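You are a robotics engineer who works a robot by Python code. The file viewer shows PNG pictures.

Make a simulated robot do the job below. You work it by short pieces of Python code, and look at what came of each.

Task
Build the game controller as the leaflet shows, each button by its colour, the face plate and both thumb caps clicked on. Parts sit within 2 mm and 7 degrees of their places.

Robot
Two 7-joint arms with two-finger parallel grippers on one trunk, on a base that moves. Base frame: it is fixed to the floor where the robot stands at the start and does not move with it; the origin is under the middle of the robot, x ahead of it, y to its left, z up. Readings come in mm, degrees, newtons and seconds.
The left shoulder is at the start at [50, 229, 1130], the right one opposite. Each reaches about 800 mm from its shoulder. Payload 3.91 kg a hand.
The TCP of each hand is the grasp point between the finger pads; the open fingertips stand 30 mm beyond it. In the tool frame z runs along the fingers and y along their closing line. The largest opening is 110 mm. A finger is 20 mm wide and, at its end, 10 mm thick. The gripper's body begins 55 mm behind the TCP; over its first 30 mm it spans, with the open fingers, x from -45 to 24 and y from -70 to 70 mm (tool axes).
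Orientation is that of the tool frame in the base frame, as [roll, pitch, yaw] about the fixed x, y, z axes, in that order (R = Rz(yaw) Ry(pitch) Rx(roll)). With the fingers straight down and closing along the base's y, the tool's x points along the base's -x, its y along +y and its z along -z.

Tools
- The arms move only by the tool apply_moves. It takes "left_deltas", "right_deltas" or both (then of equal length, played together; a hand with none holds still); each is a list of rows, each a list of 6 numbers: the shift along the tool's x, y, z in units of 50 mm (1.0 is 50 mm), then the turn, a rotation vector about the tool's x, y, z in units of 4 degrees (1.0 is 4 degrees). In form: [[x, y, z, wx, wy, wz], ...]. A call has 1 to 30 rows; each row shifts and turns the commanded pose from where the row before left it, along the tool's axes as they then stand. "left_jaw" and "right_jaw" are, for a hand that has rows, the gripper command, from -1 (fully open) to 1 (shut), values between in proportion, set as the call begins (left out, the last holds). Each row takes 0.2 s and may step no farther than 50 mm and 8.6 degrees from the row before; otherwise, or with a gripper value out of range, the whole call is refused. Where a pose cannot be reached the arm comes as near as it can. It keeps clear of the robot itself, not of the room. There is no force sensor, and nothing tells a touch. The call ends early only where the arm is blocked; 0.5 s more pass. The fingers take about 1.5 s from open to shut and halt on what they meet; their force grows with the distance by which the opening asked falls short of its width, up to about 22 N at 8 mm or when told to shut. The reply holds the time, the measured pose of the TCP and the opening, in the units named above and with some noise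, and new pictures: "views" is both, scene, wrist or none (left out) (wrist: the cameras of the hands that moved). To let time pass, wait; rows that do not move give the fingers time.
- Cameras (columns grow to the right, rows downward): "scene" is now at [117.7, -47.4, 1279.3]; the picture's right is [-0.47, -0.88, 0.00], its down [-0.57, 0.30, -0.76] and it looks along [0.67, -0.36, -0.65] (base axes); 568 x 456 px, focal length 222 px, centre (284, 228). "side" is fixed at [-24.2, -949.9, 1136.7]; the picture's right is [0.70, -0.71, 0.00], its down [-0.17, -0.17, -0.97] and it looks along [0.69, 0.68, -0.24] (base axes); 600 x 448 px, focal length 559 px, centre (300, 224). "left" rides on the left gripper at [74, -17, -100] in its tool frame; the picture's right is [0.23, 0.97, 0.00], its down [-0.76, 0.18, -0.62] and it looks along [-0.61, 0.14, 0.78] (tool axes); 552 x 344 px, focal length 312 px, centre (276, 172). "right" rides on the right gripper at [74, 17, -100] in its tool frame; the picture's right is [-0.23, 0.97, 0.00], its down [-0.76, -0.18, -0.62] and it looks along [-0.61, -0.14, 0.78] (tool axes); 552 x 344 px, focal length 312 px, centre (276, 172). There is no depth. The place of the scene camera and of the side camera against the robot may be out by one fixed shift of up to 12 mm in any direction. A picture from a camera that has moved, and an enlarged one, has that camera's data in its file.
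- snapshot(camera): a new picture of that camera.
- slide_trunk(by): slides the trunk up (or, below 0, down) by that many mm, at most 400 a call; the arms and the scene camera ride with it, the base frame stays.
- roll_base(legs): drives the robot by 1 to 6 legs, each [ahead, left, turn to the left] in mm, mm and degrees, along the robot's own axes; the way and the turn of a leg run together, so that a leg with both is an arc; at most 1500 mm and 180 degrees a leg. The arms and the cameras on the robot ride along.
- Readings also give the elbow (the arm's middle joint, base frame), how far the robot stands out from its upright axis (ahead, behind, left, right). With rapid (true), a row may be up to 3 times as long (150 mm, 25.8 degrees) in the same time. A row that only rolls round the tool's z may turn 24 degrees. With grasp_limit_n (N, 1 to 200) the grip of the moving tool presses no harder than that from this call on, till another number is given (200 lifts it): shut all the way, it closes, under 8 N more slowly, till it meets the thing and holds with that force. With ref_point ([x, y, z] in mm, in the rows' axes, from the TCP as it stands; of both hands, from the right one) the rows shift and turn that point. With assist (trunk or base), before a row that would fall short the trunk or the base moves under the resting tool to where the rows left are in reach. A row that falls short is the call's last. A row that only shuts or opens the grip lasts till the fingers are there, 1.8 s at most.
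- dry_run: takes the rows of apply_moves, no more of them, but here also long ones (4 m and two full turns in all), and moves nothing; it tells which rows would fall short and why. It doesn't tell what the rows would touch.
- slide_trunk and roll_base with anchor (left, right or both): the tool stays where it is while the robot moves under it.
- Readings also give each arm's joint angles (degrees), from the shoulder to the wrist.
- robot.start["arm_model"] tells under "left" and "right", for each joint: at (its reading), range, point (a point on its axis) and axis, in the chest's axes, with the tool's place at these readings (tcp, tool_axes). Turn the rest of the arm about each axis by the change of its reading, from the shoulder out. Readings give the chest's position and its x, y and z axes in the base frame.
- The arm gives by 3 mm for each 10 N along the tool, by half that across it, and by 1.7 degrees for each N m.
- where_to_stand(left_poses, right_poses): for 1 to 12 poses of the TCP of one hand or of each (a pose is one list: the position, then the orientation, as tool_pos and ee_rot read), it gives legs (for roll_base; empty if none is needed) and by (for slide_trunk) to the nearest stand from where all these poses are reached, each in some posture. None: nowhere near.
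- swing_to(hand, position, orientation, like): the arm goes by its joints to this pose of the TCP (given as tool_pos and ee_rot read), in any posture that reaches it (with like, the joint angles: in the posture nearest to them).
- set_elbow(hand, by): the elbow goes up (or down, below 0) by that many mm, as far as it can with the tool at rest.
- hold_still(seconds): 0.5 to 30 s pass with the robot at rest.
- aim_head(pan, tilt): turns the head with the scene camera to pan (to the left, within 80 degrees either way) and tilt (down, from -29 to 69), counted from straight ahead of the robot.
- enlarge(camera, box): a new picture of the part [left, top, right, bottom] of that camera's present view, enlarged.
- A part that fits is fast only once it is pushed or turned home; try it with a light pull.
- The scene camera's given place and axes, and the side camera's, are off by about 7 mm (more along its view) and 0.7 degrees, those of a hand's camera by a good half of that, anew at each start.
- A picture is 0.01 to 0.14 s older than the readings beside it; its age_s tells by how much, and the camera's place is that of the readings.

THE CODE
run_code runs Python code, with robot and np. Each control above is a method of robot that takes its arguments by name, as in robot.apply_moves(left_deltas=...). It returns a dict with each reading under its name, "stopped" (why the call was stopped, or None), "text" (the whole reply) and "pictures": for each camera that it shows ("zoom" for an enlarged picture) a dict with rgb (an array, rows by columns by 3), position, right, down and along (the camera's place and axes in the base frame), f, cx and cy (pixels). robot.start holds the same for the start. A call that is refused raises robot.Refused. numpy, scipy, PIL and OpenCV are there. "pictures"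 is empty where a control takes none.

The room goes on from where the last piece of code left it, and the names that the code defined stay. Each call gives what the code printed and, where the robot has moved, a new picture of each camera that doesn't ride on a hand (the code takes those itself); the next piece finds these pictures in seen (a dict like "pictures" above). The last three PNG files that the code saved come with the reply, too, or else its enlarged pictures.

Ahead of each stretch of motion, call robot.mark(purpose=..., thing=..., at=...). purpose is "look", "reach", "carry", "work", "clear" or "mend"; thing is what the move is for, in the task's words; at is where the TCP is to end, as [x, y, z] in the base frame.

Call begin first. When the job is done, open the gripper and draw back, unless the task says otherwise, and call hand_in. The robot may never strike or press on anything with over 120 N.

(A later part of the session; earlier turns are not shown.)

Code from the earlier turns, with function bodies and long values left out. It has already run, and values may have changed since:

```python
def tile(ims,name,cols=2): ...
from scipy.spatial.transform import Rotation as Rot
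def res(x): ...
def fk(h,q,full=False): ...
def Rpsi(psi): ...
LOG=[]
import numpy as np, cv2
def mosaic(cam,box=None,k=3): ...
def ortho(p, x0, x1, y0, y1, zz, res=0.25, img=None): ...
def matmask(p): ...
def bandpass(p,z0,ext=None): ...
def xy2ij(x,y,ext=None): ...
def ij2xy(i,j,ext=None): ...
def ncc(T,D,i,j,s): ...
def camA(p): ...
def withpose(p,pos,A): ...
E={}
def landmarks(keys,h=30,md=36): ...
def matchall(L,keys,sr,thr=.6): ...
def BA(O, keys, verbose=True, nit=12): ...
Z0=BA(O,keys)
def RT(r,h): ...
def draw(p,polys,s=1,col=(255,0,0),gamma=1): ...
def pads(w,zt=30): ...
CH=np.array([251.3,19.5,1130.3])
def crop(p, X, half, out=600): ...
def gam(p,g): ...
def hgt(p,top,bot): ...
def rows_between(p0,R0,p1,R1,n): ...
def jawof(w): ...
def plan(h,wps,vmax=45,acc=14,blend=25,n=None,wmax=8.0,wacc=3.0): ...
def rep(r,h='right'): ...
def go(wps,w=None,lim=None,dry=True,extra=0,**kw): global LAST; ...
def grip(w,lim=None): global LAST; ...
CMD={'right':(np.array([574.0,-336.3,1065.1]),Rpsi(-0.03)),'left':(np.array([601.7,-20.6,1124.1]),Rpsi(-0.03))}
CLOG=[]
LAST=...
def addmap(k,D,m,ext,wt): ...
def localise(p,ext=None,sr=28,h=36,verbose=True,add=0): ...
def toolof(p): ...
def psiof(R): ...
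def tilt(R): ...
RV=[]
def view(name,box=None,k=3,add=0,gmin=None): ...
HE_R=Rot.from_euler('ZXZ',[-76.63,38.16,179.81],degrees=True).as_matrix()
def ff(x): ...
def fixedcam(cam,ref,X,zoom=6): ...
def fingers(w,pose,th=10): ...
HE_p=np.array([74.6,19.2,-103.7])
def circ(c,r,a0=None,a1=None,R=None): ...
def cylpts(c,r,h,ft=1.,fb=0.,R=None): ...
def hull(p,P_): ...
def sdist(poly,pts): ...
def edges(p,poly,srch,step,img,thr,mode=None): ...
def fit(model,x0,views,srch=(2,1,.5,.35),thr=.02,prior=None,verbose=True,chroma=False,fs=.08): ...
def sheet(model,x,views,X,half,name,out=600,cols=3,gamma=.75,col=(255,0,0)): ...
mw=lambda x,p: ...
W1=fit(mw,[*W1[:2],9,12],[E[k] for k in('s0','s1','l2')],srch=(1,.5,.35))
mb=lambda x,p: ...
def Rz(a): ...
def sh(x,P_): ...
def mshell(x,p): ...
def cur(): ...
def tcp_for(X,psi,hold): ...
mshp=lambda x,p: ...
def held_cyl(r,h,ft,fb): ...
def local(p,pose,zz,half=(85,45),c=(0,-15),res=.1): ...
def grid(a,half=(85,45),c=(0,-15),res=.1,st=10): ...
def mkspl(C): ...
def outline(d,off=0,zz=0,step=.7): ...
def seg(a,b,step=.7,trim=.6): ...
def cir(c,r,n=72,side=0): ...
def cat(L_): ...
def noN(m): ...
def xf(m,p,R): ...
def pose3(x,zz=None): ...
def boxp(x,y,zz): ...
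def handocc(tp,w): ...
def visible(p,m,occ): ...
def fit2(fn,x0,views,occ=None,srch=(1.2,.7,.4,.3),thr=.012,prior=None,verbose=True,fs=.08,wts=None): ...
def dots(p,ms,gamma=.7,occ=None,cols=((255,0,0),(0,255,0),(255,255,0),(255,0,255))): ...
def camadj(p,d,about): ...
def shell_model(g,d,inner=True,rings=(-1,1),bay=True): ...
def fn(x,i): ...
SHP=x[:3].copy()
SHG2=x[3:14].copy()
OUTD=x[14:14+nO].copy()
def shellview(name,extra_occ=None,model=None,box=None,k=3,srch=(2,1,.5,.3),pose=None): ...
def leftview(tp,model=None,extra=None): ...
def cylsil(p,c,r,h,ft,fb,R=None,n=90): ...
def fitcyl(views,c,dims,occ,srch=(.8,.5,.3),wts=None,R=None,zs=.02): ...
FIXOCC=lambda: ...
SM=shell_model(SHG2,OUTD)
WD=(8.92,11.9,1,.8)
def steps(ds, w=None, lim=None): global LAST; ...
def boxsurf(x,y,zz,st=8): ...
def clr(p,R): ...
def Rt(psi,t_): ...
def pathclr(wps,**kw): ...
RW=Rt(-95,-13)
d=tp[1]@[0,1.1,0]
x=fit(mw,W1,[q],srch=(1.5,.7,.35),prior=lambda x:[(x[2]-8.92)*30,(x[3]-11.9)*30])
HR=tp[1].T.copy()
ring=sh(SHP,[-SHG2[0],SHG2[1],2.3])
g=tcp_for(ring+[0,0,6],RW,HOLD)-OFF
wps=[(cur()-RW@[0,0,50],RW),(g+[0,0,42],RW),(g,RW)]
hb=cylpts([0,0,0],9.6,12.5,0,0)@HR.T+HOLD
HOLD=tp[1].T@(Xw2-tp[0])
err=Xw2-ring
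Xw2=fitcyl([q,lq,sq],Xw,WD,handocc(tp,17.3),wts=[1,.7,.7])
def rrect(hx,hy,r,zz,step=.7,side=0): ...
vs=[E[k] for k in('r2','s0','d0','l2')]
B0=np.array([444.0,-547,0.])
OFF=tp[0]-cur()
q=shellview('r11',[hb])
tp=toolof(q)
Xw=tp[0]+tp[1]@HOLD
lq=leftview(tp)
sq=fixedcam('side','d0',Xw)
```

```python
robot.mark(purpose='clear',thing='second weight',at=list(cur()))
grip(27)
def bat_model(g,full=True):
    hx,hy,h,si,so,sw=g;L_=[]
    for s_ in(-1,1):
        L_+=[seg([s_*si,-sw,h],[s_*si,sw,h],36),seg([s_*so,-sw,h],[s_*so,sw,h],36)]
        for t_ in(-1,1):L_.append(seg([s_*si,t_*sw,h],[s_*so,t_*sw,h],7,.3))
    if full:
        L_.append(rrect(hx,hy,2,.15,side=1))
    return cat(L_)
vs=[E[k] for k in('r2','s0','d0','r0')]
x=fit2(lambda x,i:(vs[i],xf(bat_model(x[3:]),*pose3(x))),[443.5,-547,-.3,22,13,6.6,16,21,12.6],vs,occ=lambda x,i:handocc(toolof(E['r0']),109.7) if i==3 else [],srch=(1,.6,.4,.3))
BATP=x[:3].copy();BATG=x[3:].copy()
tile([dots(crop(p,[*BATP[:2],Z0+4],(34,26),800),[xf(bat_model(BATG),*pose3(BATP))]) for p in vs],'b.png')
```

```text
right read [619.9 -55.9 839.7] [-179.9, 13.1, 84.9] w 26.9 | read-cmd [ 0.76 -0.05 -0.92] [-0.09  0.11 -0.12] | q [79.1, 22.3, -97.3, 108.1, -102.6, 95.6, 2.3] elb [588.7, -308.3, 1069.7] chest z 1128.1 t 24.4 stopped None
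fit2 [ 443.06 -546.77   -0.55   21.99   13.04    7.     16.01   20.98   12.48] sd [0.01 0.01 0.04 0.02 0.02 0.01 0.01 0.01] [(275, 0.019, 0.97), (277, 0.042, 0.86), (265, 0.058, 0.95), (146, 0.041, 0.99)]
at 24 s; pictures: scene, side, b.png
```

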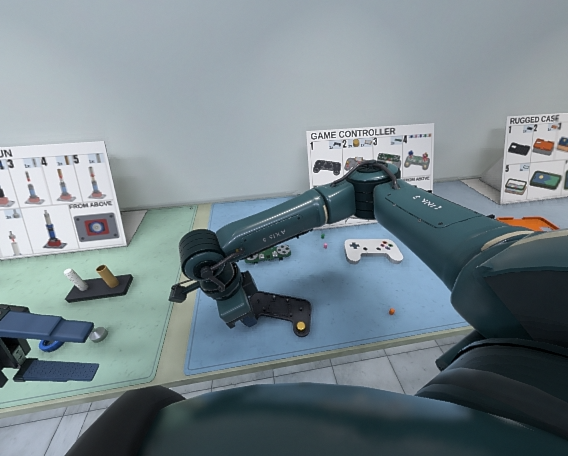

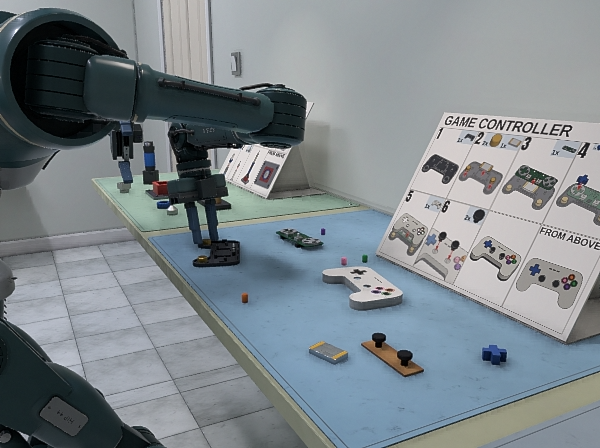

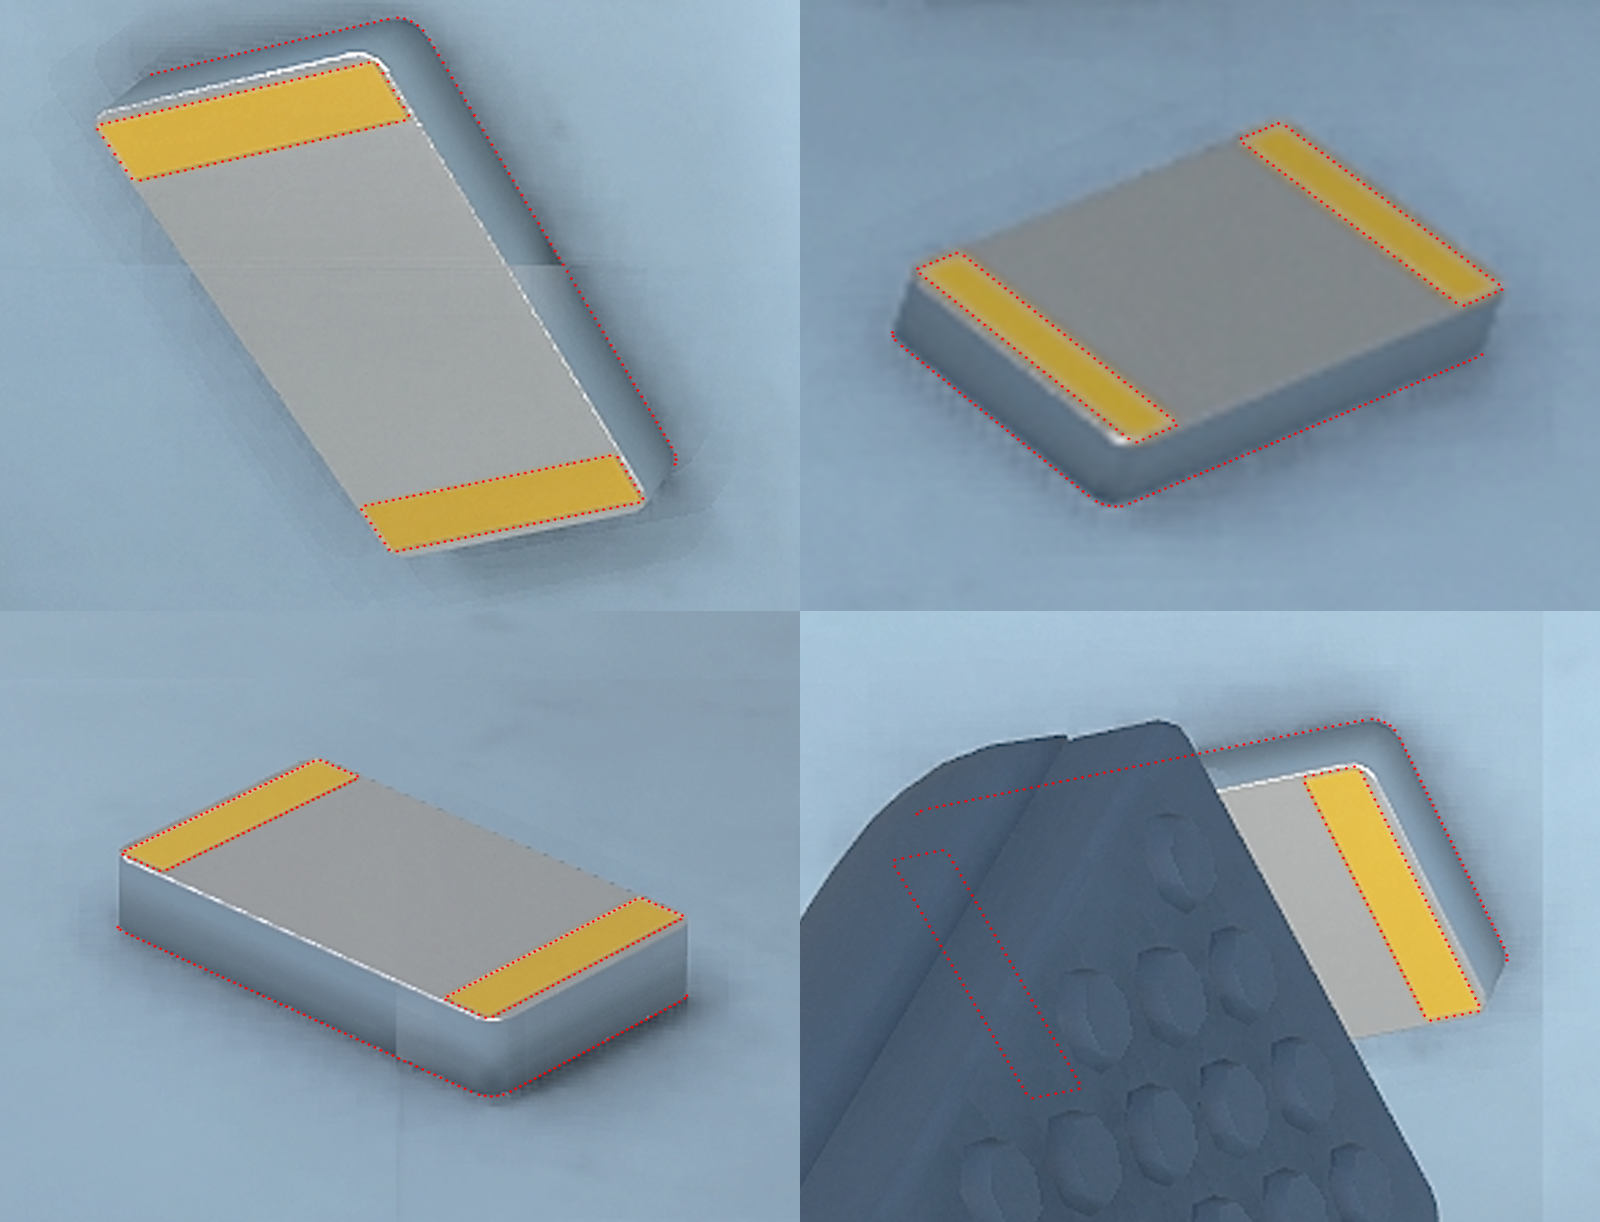

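```python
src9='''
def go2(wps,tail=(1.6,.9,.5),w=None,lim=None,**kw):
    # like go, but the last few mm are made slowly, straight down
    global LAST
    wps=list(wps);wps[-1]=(np.array(wps[-1][0],float)+[0,0,sum(tail)],wps[-1][1])
    rows,(p,R)=plan('right',wps,**kw)
    for d in tail: rows.append([float(v) for v in np.r_[R.T@[0,0,-d]/50,0,0,0]]);p=p-[0,0,d]
    tx=robot.dry_run(right_deltas=rows)['text']
    if 'every row is in reach' not in tx: print(tx);raise RuntimeError('dry run')
    a=dict(right_deltas=rows)
    if w is not None:a['right_jaw']=jawof(w)
    if lim is not None:a['grasp_limit_n']=lim
    r=robot.apply_moves(**a);CMD['right']=(p,R);LAST=r;LOG.append(r);CLOG.append((len(LOG)-1,(p,R)));print(len(rows),'rows',end=' ');rep(r)
    if r['stopped']:print(r['text']);raise RuntimeError('stopped')
    return r
def sceneview(box=(225,275,320,351)):
    p=mosaic('scene',box,6);return withpose(p,E['s1']['position']+[0,0,LAST['chest position'][2]-1130.2],camA(E['s1']))
'''
exec(src9)
OFF=np.array([-.2,.4,1.7]);psi=BATP[2]-180
g=np.array([*BATP[:2],Z0+33.3])+Rpsi(psi)@[3,0,0]-OFF
robot.mark(purpose='clear',thing='second weight',at=list(cur()+[0,0,22]))
go([(cur()+[0,0,22],None)],acc=14)
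robot.mark(purpose='reach',thing='battery',at=list(g))
go2([(cur()+[-12,-30,28],Rt(-100,-12)),(g+[0,0,50],psi),(g,psi)],w=54,blend=30)
q=view('r12',add=1);tp=toolof(q)
sq=fixedcam('side','d0',[*BATP[:2],Z0+8])
tile([draw(crop(p,[*BATP[:2],Z0+6],(45,32),900),fingers(54,tp)+[sh(BATP,boxp((-22,22),(-13,13),(7,))[[0,1,3,2,0]])]) for p in(q,sq)],'a.png')
print('battery in tool',tp[1].T@(np.array([*BATP[:2],Z0])-tp[0]))
```

```text
3 rows right read [618.  -56.1 863.9] [-179.9, 13.1, 84.9] w 26.9 | read-cmd [-1.14 -0.25  1.28] [-0.09  0.11 -0.12] | q [81.1, 22.8, -95.5, 109.6, -100.0, 97.6, 2.8] elb [592.0, -312.7, 1078.1] chest z 1128.1 t 25.5 stopped None
19 rows right read [ 446.1 -547.7  834.1] [179.9, 0.2, -0.4] w 53.8 | read-cmd [-0.16 -0.5  -1.06] [-0.1   0.2   0.15] | q [80.2, 117.5, -104.9, 110.0, -94.0, 66.5, -6.8] elb [176.2, -491.1, 1145.7] chest z 1130.9 t 29.4 stopped None
loc: n 55 med 0.057 inl 0.85 sd [0.2  0.13 0.14 0.03 0.08 0.02]
vis tool [ 445.44 -547.17  837.08] psi 179.68 tilt [-0.21 -0.23] | vis-cmd [-0.81  0.03  1.92] [-0.23  0.21  0.23] | vis-read [-0.66  0.53  2.98] [-0.13  0.01  0.08]
battery in tool [-2.27 -0.52 33.53]
at 29 s; pictures: scene, side, a.png
```

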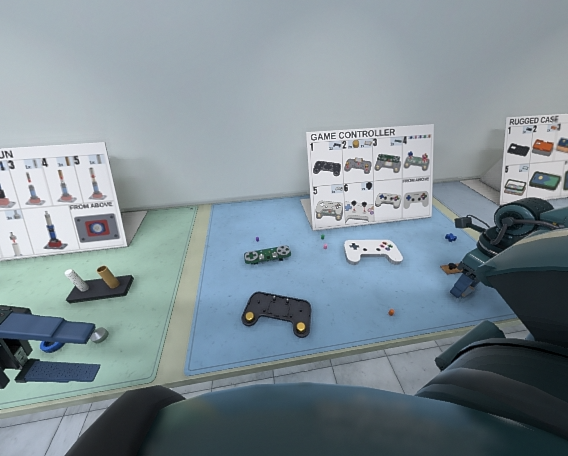

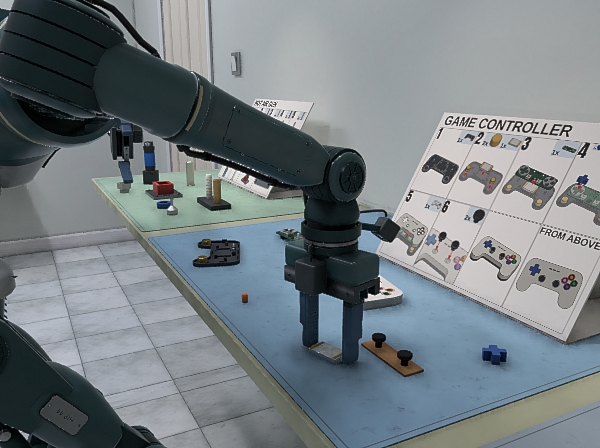

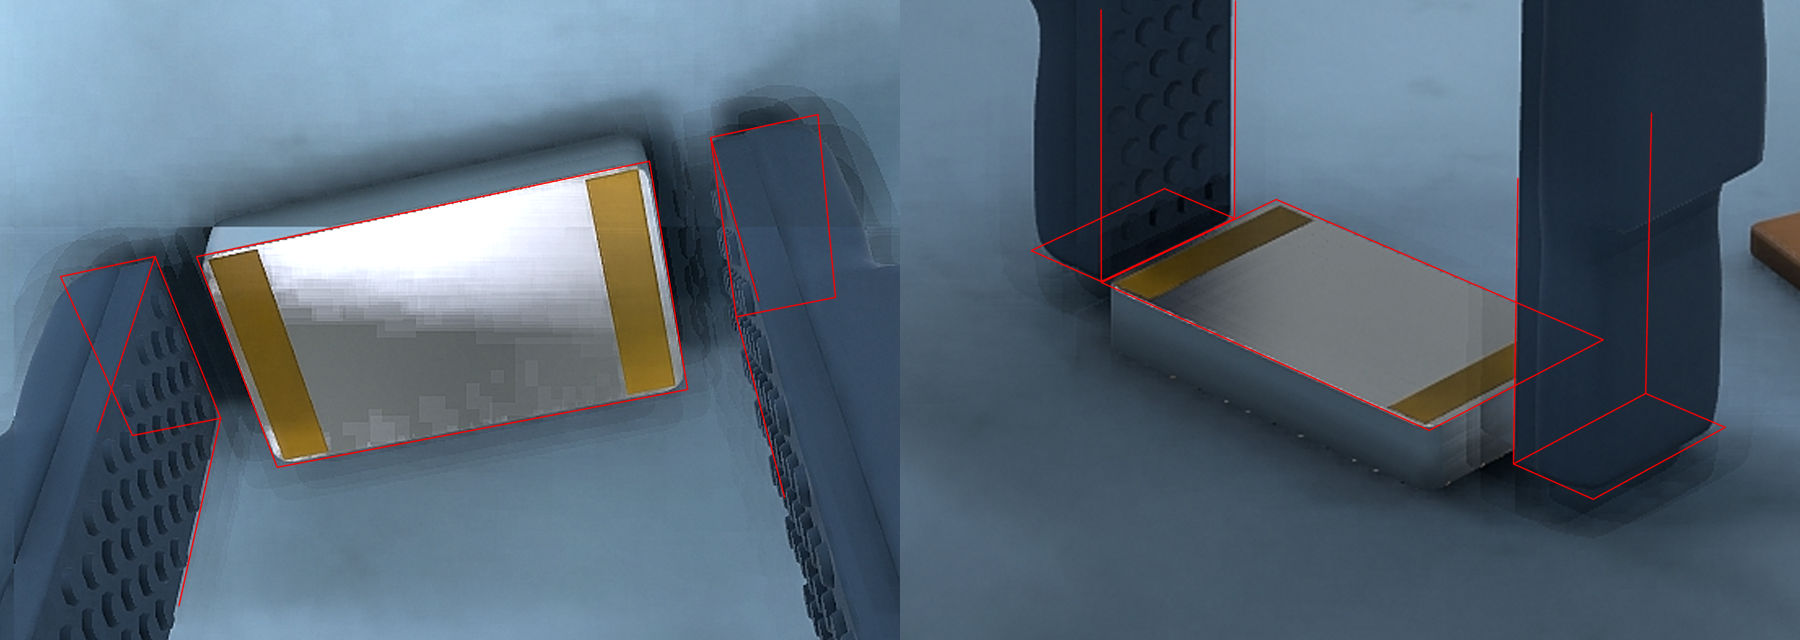

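```python
steps([(.6,.3,-.1),(0,0,0)],w=0,lim=12)
assert 41<LAST['right_gripper_width']<45
def relocal(p,gmin=70,sr=20):
    p=dict(p);p['gmin']=gmin;return localise(p,sr=sr)
def shellpose(model=None,occ=None):
    global SHP
    sv=mosaic('scene',[190,230,380,382],6);sv=relocal(withpose(sv,E['s1']['position']+[0,0,LAST['chest position'][2]-1130.2],camA(E['s1'])),80)
    lv=mosaic('left',[184,0,368,229],6);lv=relocal(withpose(lv,E['l2']['position'],camA(E['l2'])),80)
    dv=fixedcam('side','d0',sh(SHP,[0,-15,5]));vs=[sv,lv,dv];m=model if model is not None else SM
    x=fit2(lambda x,i:(vs[i],xf(m,*pose3(x))),SHP,vs,occ=(occ or [])+FIXOCC(),srch=(1.5,.8,.4,.3),wts=[1,1,.6]);print('shell moved by',x-SHP);SHP=x
    return vs
FIXOCC=lambda:[sh(SHP,cylpts([s_*56.9,-41,2.3],9.6,12.3,0,0)) for s_ in(-1,1)]
SM=shell_model(SHG2,OUTD,rings=())
vs=shellpose();E['s2'],E['l3']=vs[:2]
for s_ in(-1,1):print('weight',Rz(SHP[2]-90).T@(fitcyl(vs,sh(SHP,[s_*56.89,-41,2.3]),WD,[])-sh(SHP,[s_*56.89,-41,0])))
q=view('r13');tp=toolof(q);sq=fixedcam('side','d0',[*BATP[:2],Z0+8]);vs=[q,sq]
BM=bat_model(BATG)
x=fit2(lambda x,i:(vs[i],xf(BM,*pose3(x))),BATP,vs,occ=handocc(tp,43.3))
def holdof(tp,p,R): return tp[1].T@(p-tp[0]),tp[1].T@R
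def partof(tp,H_): return tp[0]+tp[1]@H_[0],tp[1]@H_[1]
def toolfor(p,R,H_): Rt_=R@H_[1].T;return p-Rt_@H_[0],Rt_
HB=holdof(tp,*pose3(x));print(HB[0],Rot.from_matrix(HB[1]).as_euler('xyz',degrees=True))
bay=sh(SHP,[0,-6,2.3]);Rb=Rz(SHP[2]-90);OFF=np.array([-.3,-.6,1.7])
gp,gR=toolfor(bay+[0,0,5.5],Rb,HB);gp=gp-OFF;gR=Rpsi(psiof(gR)-.1)
robot.mark(purpose='carry',thing='battery',at=list(gp))
go2([(cur()+[0,0,48],None),(gp+[0,0,40],gR),(gp,gR)],blend=30)
```

```text
right read [ 446.  -546.9  835.4] [179.9, 0.2, -0.7] w 43.5 | read-cmd [-0.86  0.    0.34] [-0.1   0.2  -0.15] | q [80.1, 117.3, -104.8, 110.2, -94.1, 66.4, -6.2] elb [173.9, -492.6, 1148.0] chest z 1130.9 t 30.6 stopped None
loc: n 319 med 0.052 inl 0.85 sd [0.08 0.09 0.07 0.01 0.01 0.  ]
loc: n 279 med 0.037 inl 0.88 sd [0.04 0.03 0.05 0.   0.   0.  ]
fit2 [ 613.9  -132.01  -40.1 ] sd [0.01 0.01 0.01] [(1691, 0.041, 0.9), (1641, 0.029, 0.89), (1427, 0.092, 0.73)]
shell moved by [ 0.2  -0.14 -0.27]
fit2 [-0.37  0.02 -0.04] sd [0.03 0.03 0.03] [(89, 0.188, 0.34), (75, 0.099, 0.69), (82, 0.106, 0.63)]
weight [ 0.22 -0.3   2.26]
fit2 [ 0.31  0.21 -0.07] sd [0.03 0.03 0.03] [(80, 0.27, 0.33), (84, 0.127, 0.58), (73, 0.14, 0.53)]
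weight [-0.36  0.1   2.23]
loc: n 79 med 0.055 inl 0.83 sd [0.14 0.1  0.1  0.02 0.06 0.02]
vis tool [ 446.1  -546.32  837.18] psi 179.26 tilt [-0.07 -0.2 ] | vis-cmd [-0.75  0.58  2.12] [-0.2   0.07 -0.18] | vis-read [0.1  0.58 1.78] [-0.1  -0.13 -0.04]
fit2 [ 442.27 -546.25   -0.3 ] sd [0.02 0.01 0.06] [(236, 0.022, 0.94), (194, 0.067, 0.79)]
[-3.8  -0.14 33.63] [-179.93   -0.2    89.56]
18 rows right read [ 612.9 -130.   841.9] [-180.0, 0.1, -40.4] w 43.5 | read-cmd [ 0.38  0.06 -1.38] [0.06 0.08 0.24] | q [78.6, 45.1, -96.7, 120.8, -104.5, 81.5, 117.7] elb [529.7, -416.4, 1080.6] chest z 1129.7 t 34.5 stopped None
at 35 s; pictures: scene, side, 354_zoom.png, 355_zoom.png, 356_zoom.png
```

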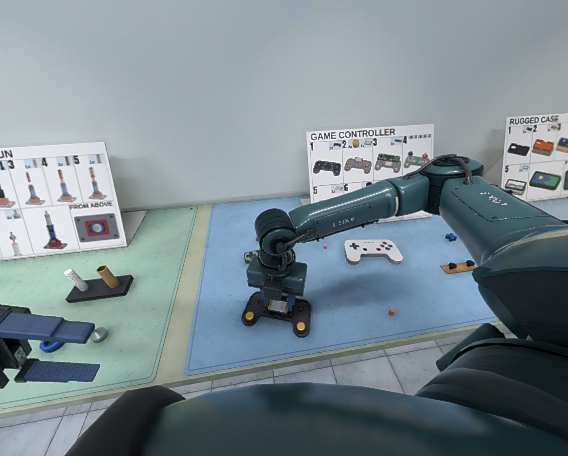

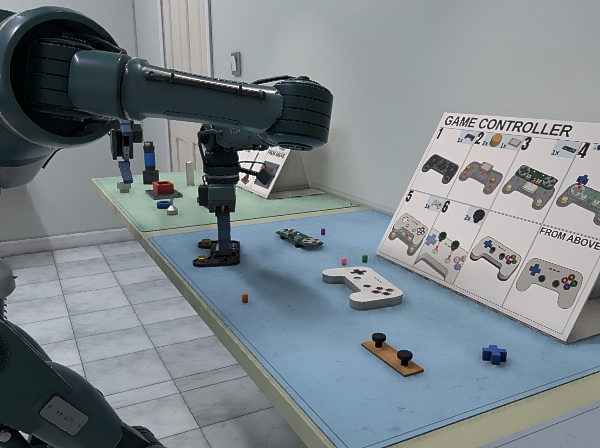

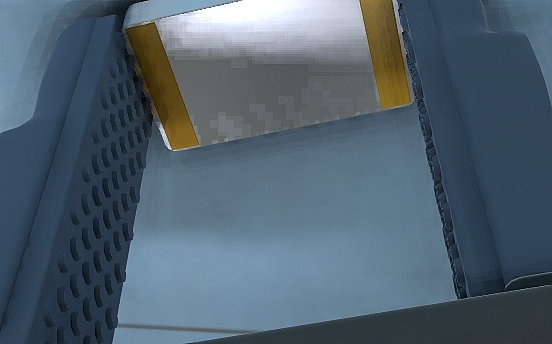

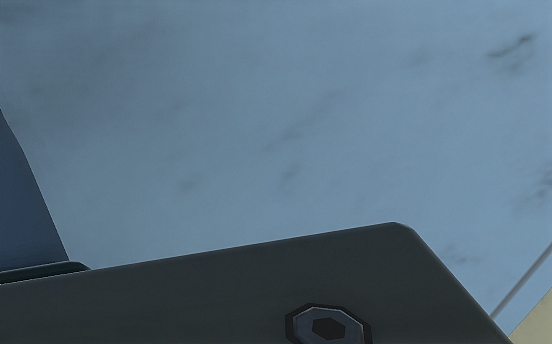

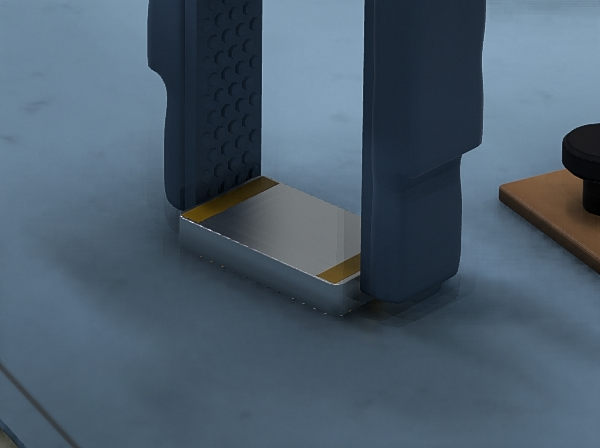

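```python
src10='''
def inshell(p,R):
    Rs=Rz(SHP[2]-90);return Rs.T@(p-sh(SHP,[0,0,0])),np.degrees(Rot.from_matrix(Rs.T@R).as_rotvec())
def adjpose(P_,d): return P_[0]+d[:3],Rot.from_rotvec(np.radians(d[3:6])).as_matrix()@P_[1]
def fitpart(model,P0,views,occ,srch=(.8,.5,.3),wts=None,pr=(.1,.1,.1,.3,.3,.1)):
    d=fit2(lambda x,i:(views[i],xf(model,*adjpose(P0,x))),np.zeros(6),views,occ=occ,srch=srch,wts=wts,prior=lambda x:x*np.array(pr));return adjpose(P0,d)
'''
exec(src10)
def batcheck(name):
    global q,tp,lq,sq,PB
    hb=boxp((-22.5,22.5),(-13.5,13.5),(0,7.3))@HB[1].T+HB[0]
    q=shellview(name,[hb]);tp=toolof(q);PB=partof(tp,HB);print('by hold',*inshell(*PB))
    lq=leftview(tp,extra=[hb@tp[1].T+tp[0]]);sq=fixedcam('side','d0',PB[0])
    PB=fitpart(BM,PB,[q,lq,sq],handocc(tp,43.3)+FIXOCC(),wts=[1,.7,.7]);print('fit',*inshell(*PB))
    tile([dots(crop(p,PB[0],(40,29),900),[xf(BM,*PB),xf(SM,*pose3(SHP))],.6,handocc(tp,43.3)) for p in(q,lq,sq)]+[dots(crop(q,PB[0],(90,65),900),[xf(SM,*pose3(SHP))],.6,q['occ'])],'a.png')
batcheck('r14')
```

```text
fit2 [ 0.56 -0.13 -1.06 -0.05  0.18  0.13] sd [0.02 0.02 0.02 0.05 0.03 0.02] [(1006, 0.021, 0.91)]
vis tool [ 612.87 -130.76  843.93] psi 139.49 tilt [-0.18 -0.05] | vis-cmd [ 0.35 -0.7   0.64] [-0.05  0.18  0.13]
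by hold [-0.37 -5.46  6.75] [-0.04  0.04  0.03]
fit2 [ 0.1  -0.14  0.17 -0.29  0.09  0.05] sd [0.03 0.02 0.02 0.11 0.14 0.06] [(238, 0.027, 0.95), (197, 0.053, 0.87), (42, 0.363, 0.31)]
fit [-0.32 -5.3   6.92] [ 0.08 -0.24  0.08]
at 35 s; pictures: a.png
```

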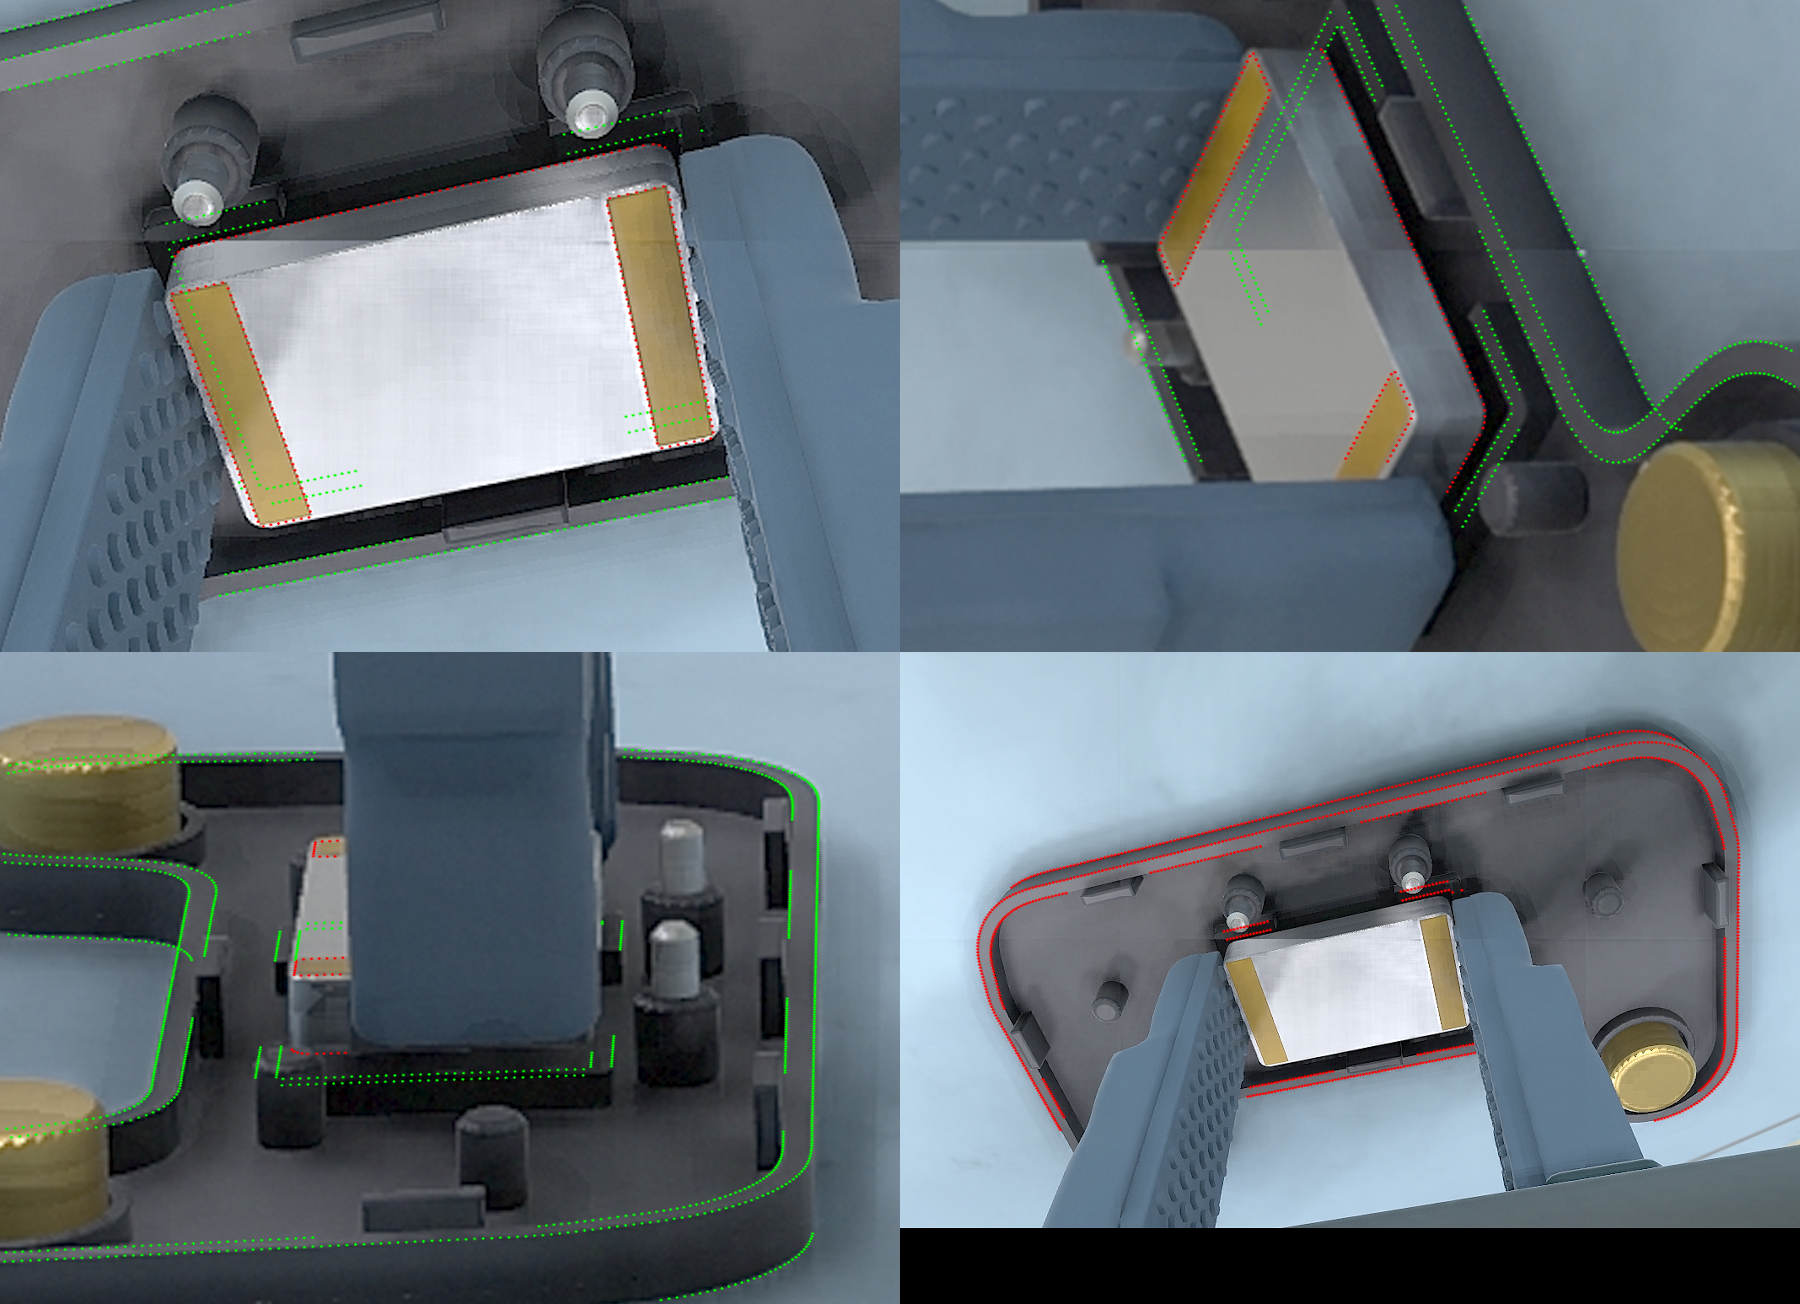

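```python
HB=holdof(tp,*PB);OFF=tp[0]-cur()
e=bay+[0,0,3.9]-PB[0]
steps([tuple(e*.6),tuple(e*.4),(0,0,0)])
batcheck('r15')
```

```text
right read [ 612.4 -131.   841.4] [-180.0, 0.1, -40.4] w 43.5 | read-cmd [ 0.63 -1.15 -1.16] [0.06 0.08 0.24] | q [78.5, 45.3, -96.7, 121.1, -104.7, 81.5, 117.8] elb [527.5, -415.6, 1080.1] chest z 1129.7 t 35.2 stopped None
fit2 [-0.73 -0.67  0.69 -0.04  0.17  0.14] sd [0.02 0.02 0.02 0.05 0.03 0.02] [(1009, 0.022, 0.93)]
vis tool [ 611.48 -131.19  843.9 ] psi 139.50 tilt [-0.17 -0.04] | vis-cmd [-0.29 -1.35  1.34] [-0.04  0.17  0.14]
by hold [ 0.9  -6.07  6.89] [ 0.08 -0.22  0.09]
fit2 [-0.01  0.01 -0.01  0.04 -0.    0.  ] sd [0.03 0.02 0.02 0.11 0.14 0.06] [(237, 0.027, 0.95), (195, 0.05, 0.84), (42, 0.345, 0.31)]
fit [ 0.9  -6.09  6.88] [ 0.06 -0.19  0.09]
at 35 s; pictures: scene, side, a.png
```

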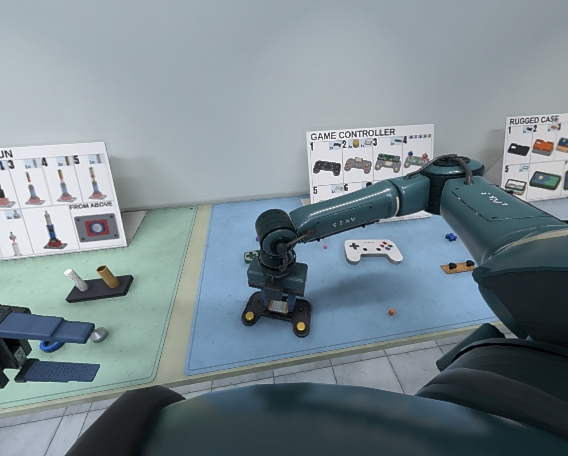

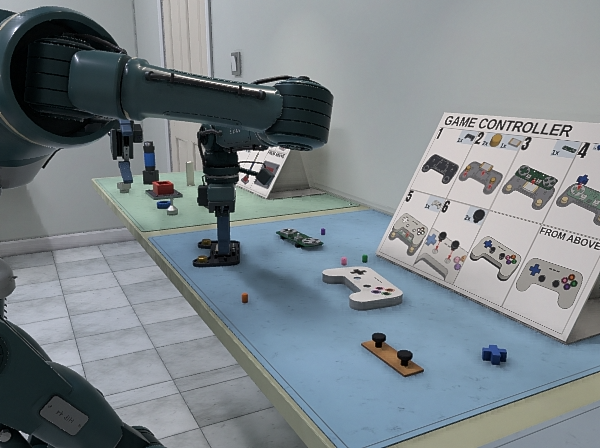

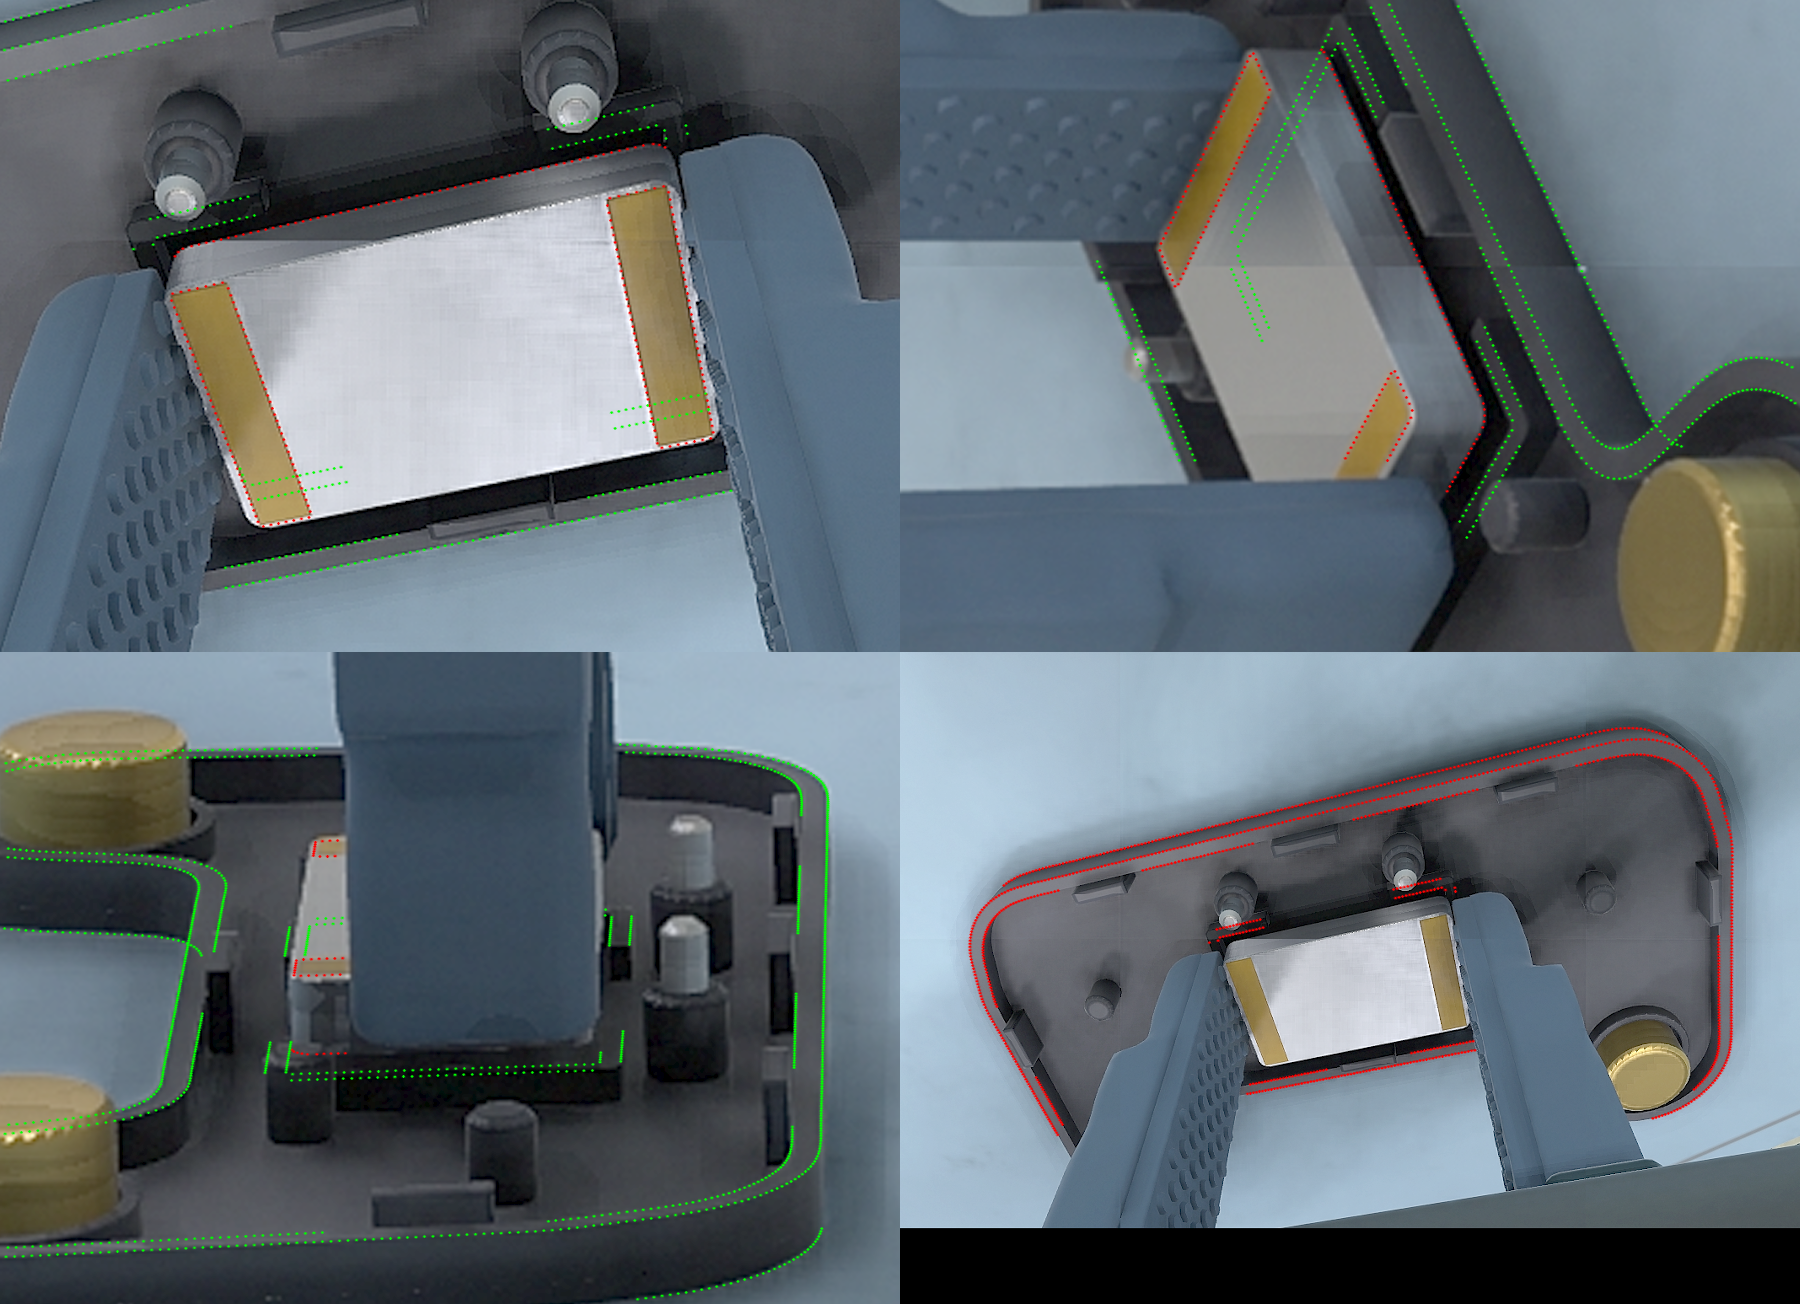

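```python
for i,(p,R) in CLOG:
    r=LOG[i];qq=np.array(r['right_joint angles']);pf,Rf=fk('right',qq)
    print(i,r['time_s'],'rd',np.array(r['right_tool_pos'])-p,'fk',pf+[251.3,19.5,r['chest position'][2]]-p,'fkrot',np.degrees(Rot.from_matrix(Rf@R.T).as_rotvec()),r['robot x, y, heading'],r['chest position'],r['left_tool_pos'],r['trunk travel left (down, up)'])
print(LAST['text'])
```

```text
1 5.4 rd [0.4 0.9 0.3] fk [ 0.39 -0.57  0.11] fkrot [0.06 0.14 0.05] [247.2, 19.4, -0.0] [252.2, 19.3, 1129.7] [588.4, 174.6, 977.0] [-350.0, 153.0]
2 6.9 rd [-0.5  -0.17 -1.11] fk [ 0.47  0.   -0.27] fkrot [0.04 0.06 0.17] [247.2, 19.4, -0.0] [252.3, 19.4, 1129.7] [588.3, 174.3, 977.1] [-350.0, 153.0]
3 8.3 rd [-0.9  -0.37 -1.21] fk [-0.04 -0.32 -0.73] fkrot [0.01 0.07 0.09] [247.2, 19.4, -0.0] [252.2, 19.3, 1129.7] [588.3, 174.4, 977.1] [-350.0, 153.0]
4 11.8 rd [ 0.02 -1.17  0.14] fk [-0.66 -0.96 -0.06] fkrot [-0.04  0.14  0.08] [247.2, 19.4, -0.0] [251.8, 20.9, 1128.6] [588.3, 174.4, 977.2] [-350.0, 153.0]
5 12.5 rd [-1.37  0.15 -0.27] fk [-1.26 -0.57 -0.71] fkrot [0.07 0.12 0.1 ] [247.2, 19.4, -0.0] [251.8, 20.9, 1128.6] [588.3, 174.4, 977.0] [-350.0, 153.0]
6 13.5 rd [ 0.31  0.12 -0.47] fk [-0.58 -0.41 -0.23] fkrot [-0.03  0.16  0.17] [247.2, 19.4, -0.0] [251.9, 20.9, 1128.6] [588.4, 174.3, 977.0] [-350.0, 153.0]
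7 13.9 rd [-0.39  0.02 -0.47] fk [ 0.39 -0.28 -0.31] fkrot [-0.02  0.07  0.15] [247.2, 19.4, -0.0] [251.7, 20.9, 1128.6] [588.2, 174.4, 977.1] [-350.0, 153.0]
8 14.5 rd [-0.39  0.02 -0.57] fk [ 0.39 -0.28 -0.31] fkrot [-0.02  0.07  0.15] [247.2, 19.4, -0.0] [251.8, 20.9, 1128.6] [588.3, 174.4, 977.1] [-350.0, 153.0]
9 17.6 rd [-1.63  1.05 -0.84] fk [-0.61  0.19 -1.08] fkrot [-0.19  0.12 -0.16] [247.2, 19.4, -0.0] [251.2, 20.7, 1129.6] [588.6, 174.7, 976.9] [-350.0, 153.0]
10 18.5 rd [ 1.18  0.25 -1.14] fk [ 0.04  0.37 -1.17] fkrot [-0.22  0.11 -0.05] [247.2, 19.4, -0.0] [251.2, 20.7, 1129.6] [588.5, 174.6, 976.9] [-350.0, 153.0]
11 21.6 rd [-1.22 -0.3  -1.92] fk [-0.45  0.12 -1.04] fkrot [-0.24  0.12 -0.02] [247.2, 19.4, -0.0] [251.5, 20.1, 1128.1] [588.6, 174.6, 977.0] [-350.0, 153.0]
12 22.9 rd [ 0.91 -0.8  -0.62] fk [ 0.66 -0.84  0.15] fkrot [-0.21  0.13 -0.04] [247.2, 19.4, -0.0] [251.5, 20.2, 1128.1] [588.5, 174.7, 976.9] [-350.0, 153.0]
13 23.8 rd [ 0.76 -0.05 -0.92] fk [ 0.42 -0.48  0.81] fkrot [-0.18  0.03  0.  ] [247.2, 19.4, -0.0] [251.5, 20.1, 1128.1] [588.5, 174.6, 976.9] [-350.0, 153.0]
14 24.4 rd [ 0.76 -0.05 -0.92] fk [-0.08 -0.48  0.25] fkrot [-0.18  0.13  0.  ] [247.2, 19.4, -0.0] [251.5, 20.1, 1128.1] [588.5, 174.7, 976.9] [-350.0, 153.0]
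15 25.5 rd [-1.14 -0.25  1.28] fk [-0.91 -1.41  0.25] fkrot [-0.2   0.15 -0.08] [247.2, 19.4, -0.0] [251.5, 20.2, 1128.1] [588.5, 174.7, 976.9] [-350.0, 153.0]
16 29.4 rd [-0.16 -0.5  -1.06] fk [-1.22 -0.91  0.26] fkrot [-0.04  0.21  0.11] [247.2, 19.4, -0.0] [251.7, 20.5, 1130.9] [588.6, 174.6, 976.9] [-350.0, 153.0]
17 30.6 rd [-0.86  0.    0.34] fk [-0.08  0.19  0.44] fkrot [-0.08  0.11 -0.06] [247.2, 19.4, -0.0] [251.7, 20.5, 1130.9] [588.5, 174.7, 976.9] [-350.0, 153.0]
18 34.5 rd [ 0.38  0.06 -1.38] fk [ 0.57 -0.13 -0.73] fkrot [0.12 0.08 0.18] [247.2, 19.4, -0.0] [251.7, 19.9, 1129.7] [588.6, 174.7, 976.9] [-350.0, 153.0]
19 35.2 rd [ 0.63 -1.15 -1.16] fk [ 0.19 -0.98 -0.23] fkrot [0.12 0.02 0.2 ] [247.2, 19.4, -0.0] [251.7, 20.0, 1129.7] [588.6, 174.7, 976.9] [-350.0, 153.0]
time_s: 35.2
left_tool_pos: [588.6, 174.7, 976.9]
left_ee_rot: [-114.8, -0.3, 157.5]
left_gripper_width: 109.9
left_joint angles: [48.8, 64.8, -54.2, 113.3, -43.3, 73.7, -167.2]
left_elbow: [420.9, 521.8, 1042.1]
right_tool_pos: [612.4, -131.0, 841.4]
right_ee_rot: [-180.0, 0.1, -40.4]
right_gripper_width: 43.5
right_joint angles: [78.5, 45.3, -96.7, 121.1, -104.7, 81.5, 117.8]
right_elbow: [527.5, -415.6, 1080.1]
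right joints allow a turn about the tool's z of: [50.0, -290.0]
trunk travel left (down, up): [-350.0, 153.0]
robot x, y, heading: [247.2, 19.4, -0.0]
stands out: [455.0, 295.0, 573.0, 497.0]
chest position: [251.7, 20.0, 1129.7]
chest axes: [[1.0, -0.0014, 0.0], [0.0014, 1.0, 0.0], [0.0, 0.0, 1.0]]
head pan, tilt: [-28.2, 40.2]
at 35 s; pictures: none, as the robot has not moved
```

```python
OFF=tp[0]-cur()
e=bay+[0,0,3.7]-PB[0];print(e)
steps([tuple(e/3)]*3+[(0,0,0)])
batcheck('r16')
```

```text
[ 0.64  0.63 -0.88]
right read [ 611.2 -129.7  841. ] [-180.0, 0.1, -40.4] w 43.5 | read-cmd [-1.22 -0.48 -0.68] [0.06 0.08 0.24] | q [78.4, 45.1, -96.8, 120.9, -104.8, 81.4, 117.9] elb [530.4, -416.5, 1077.5] chest z 1129.7 t 36.1 stopped None
fit2 [-0.28  0.17 -0.25 -0.04  0.17  0.13] sd [0.02 0.02 0.02 0.05 0.03 0.02] [(1009, 0.022, 0.93)]
vis tool [ 611.94 -130.37  842.77] psi 139.49 tilt [-0.17 -0.04] | vis-cmd [-0.48 -1.16  1.08] [-0.04  0.17  0.13]
by hold [-0.02 -6.26  5.76] [ 0.08 -0.23  0.08]
fit2 [-0.01  0.01  0.01  0.07  0.08  0.01] sd [0.03 0.02 0.02 0.11 0.15 0.06] [(237, 0.027, 0.95), (199, 0.066, 0.83), (42, 0.37, 0.24)]
fit [-0.02 -6.26  5.77] [-0.02 -0.22  0.08]
at 36 s; pictures: scene, side, a.png
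```

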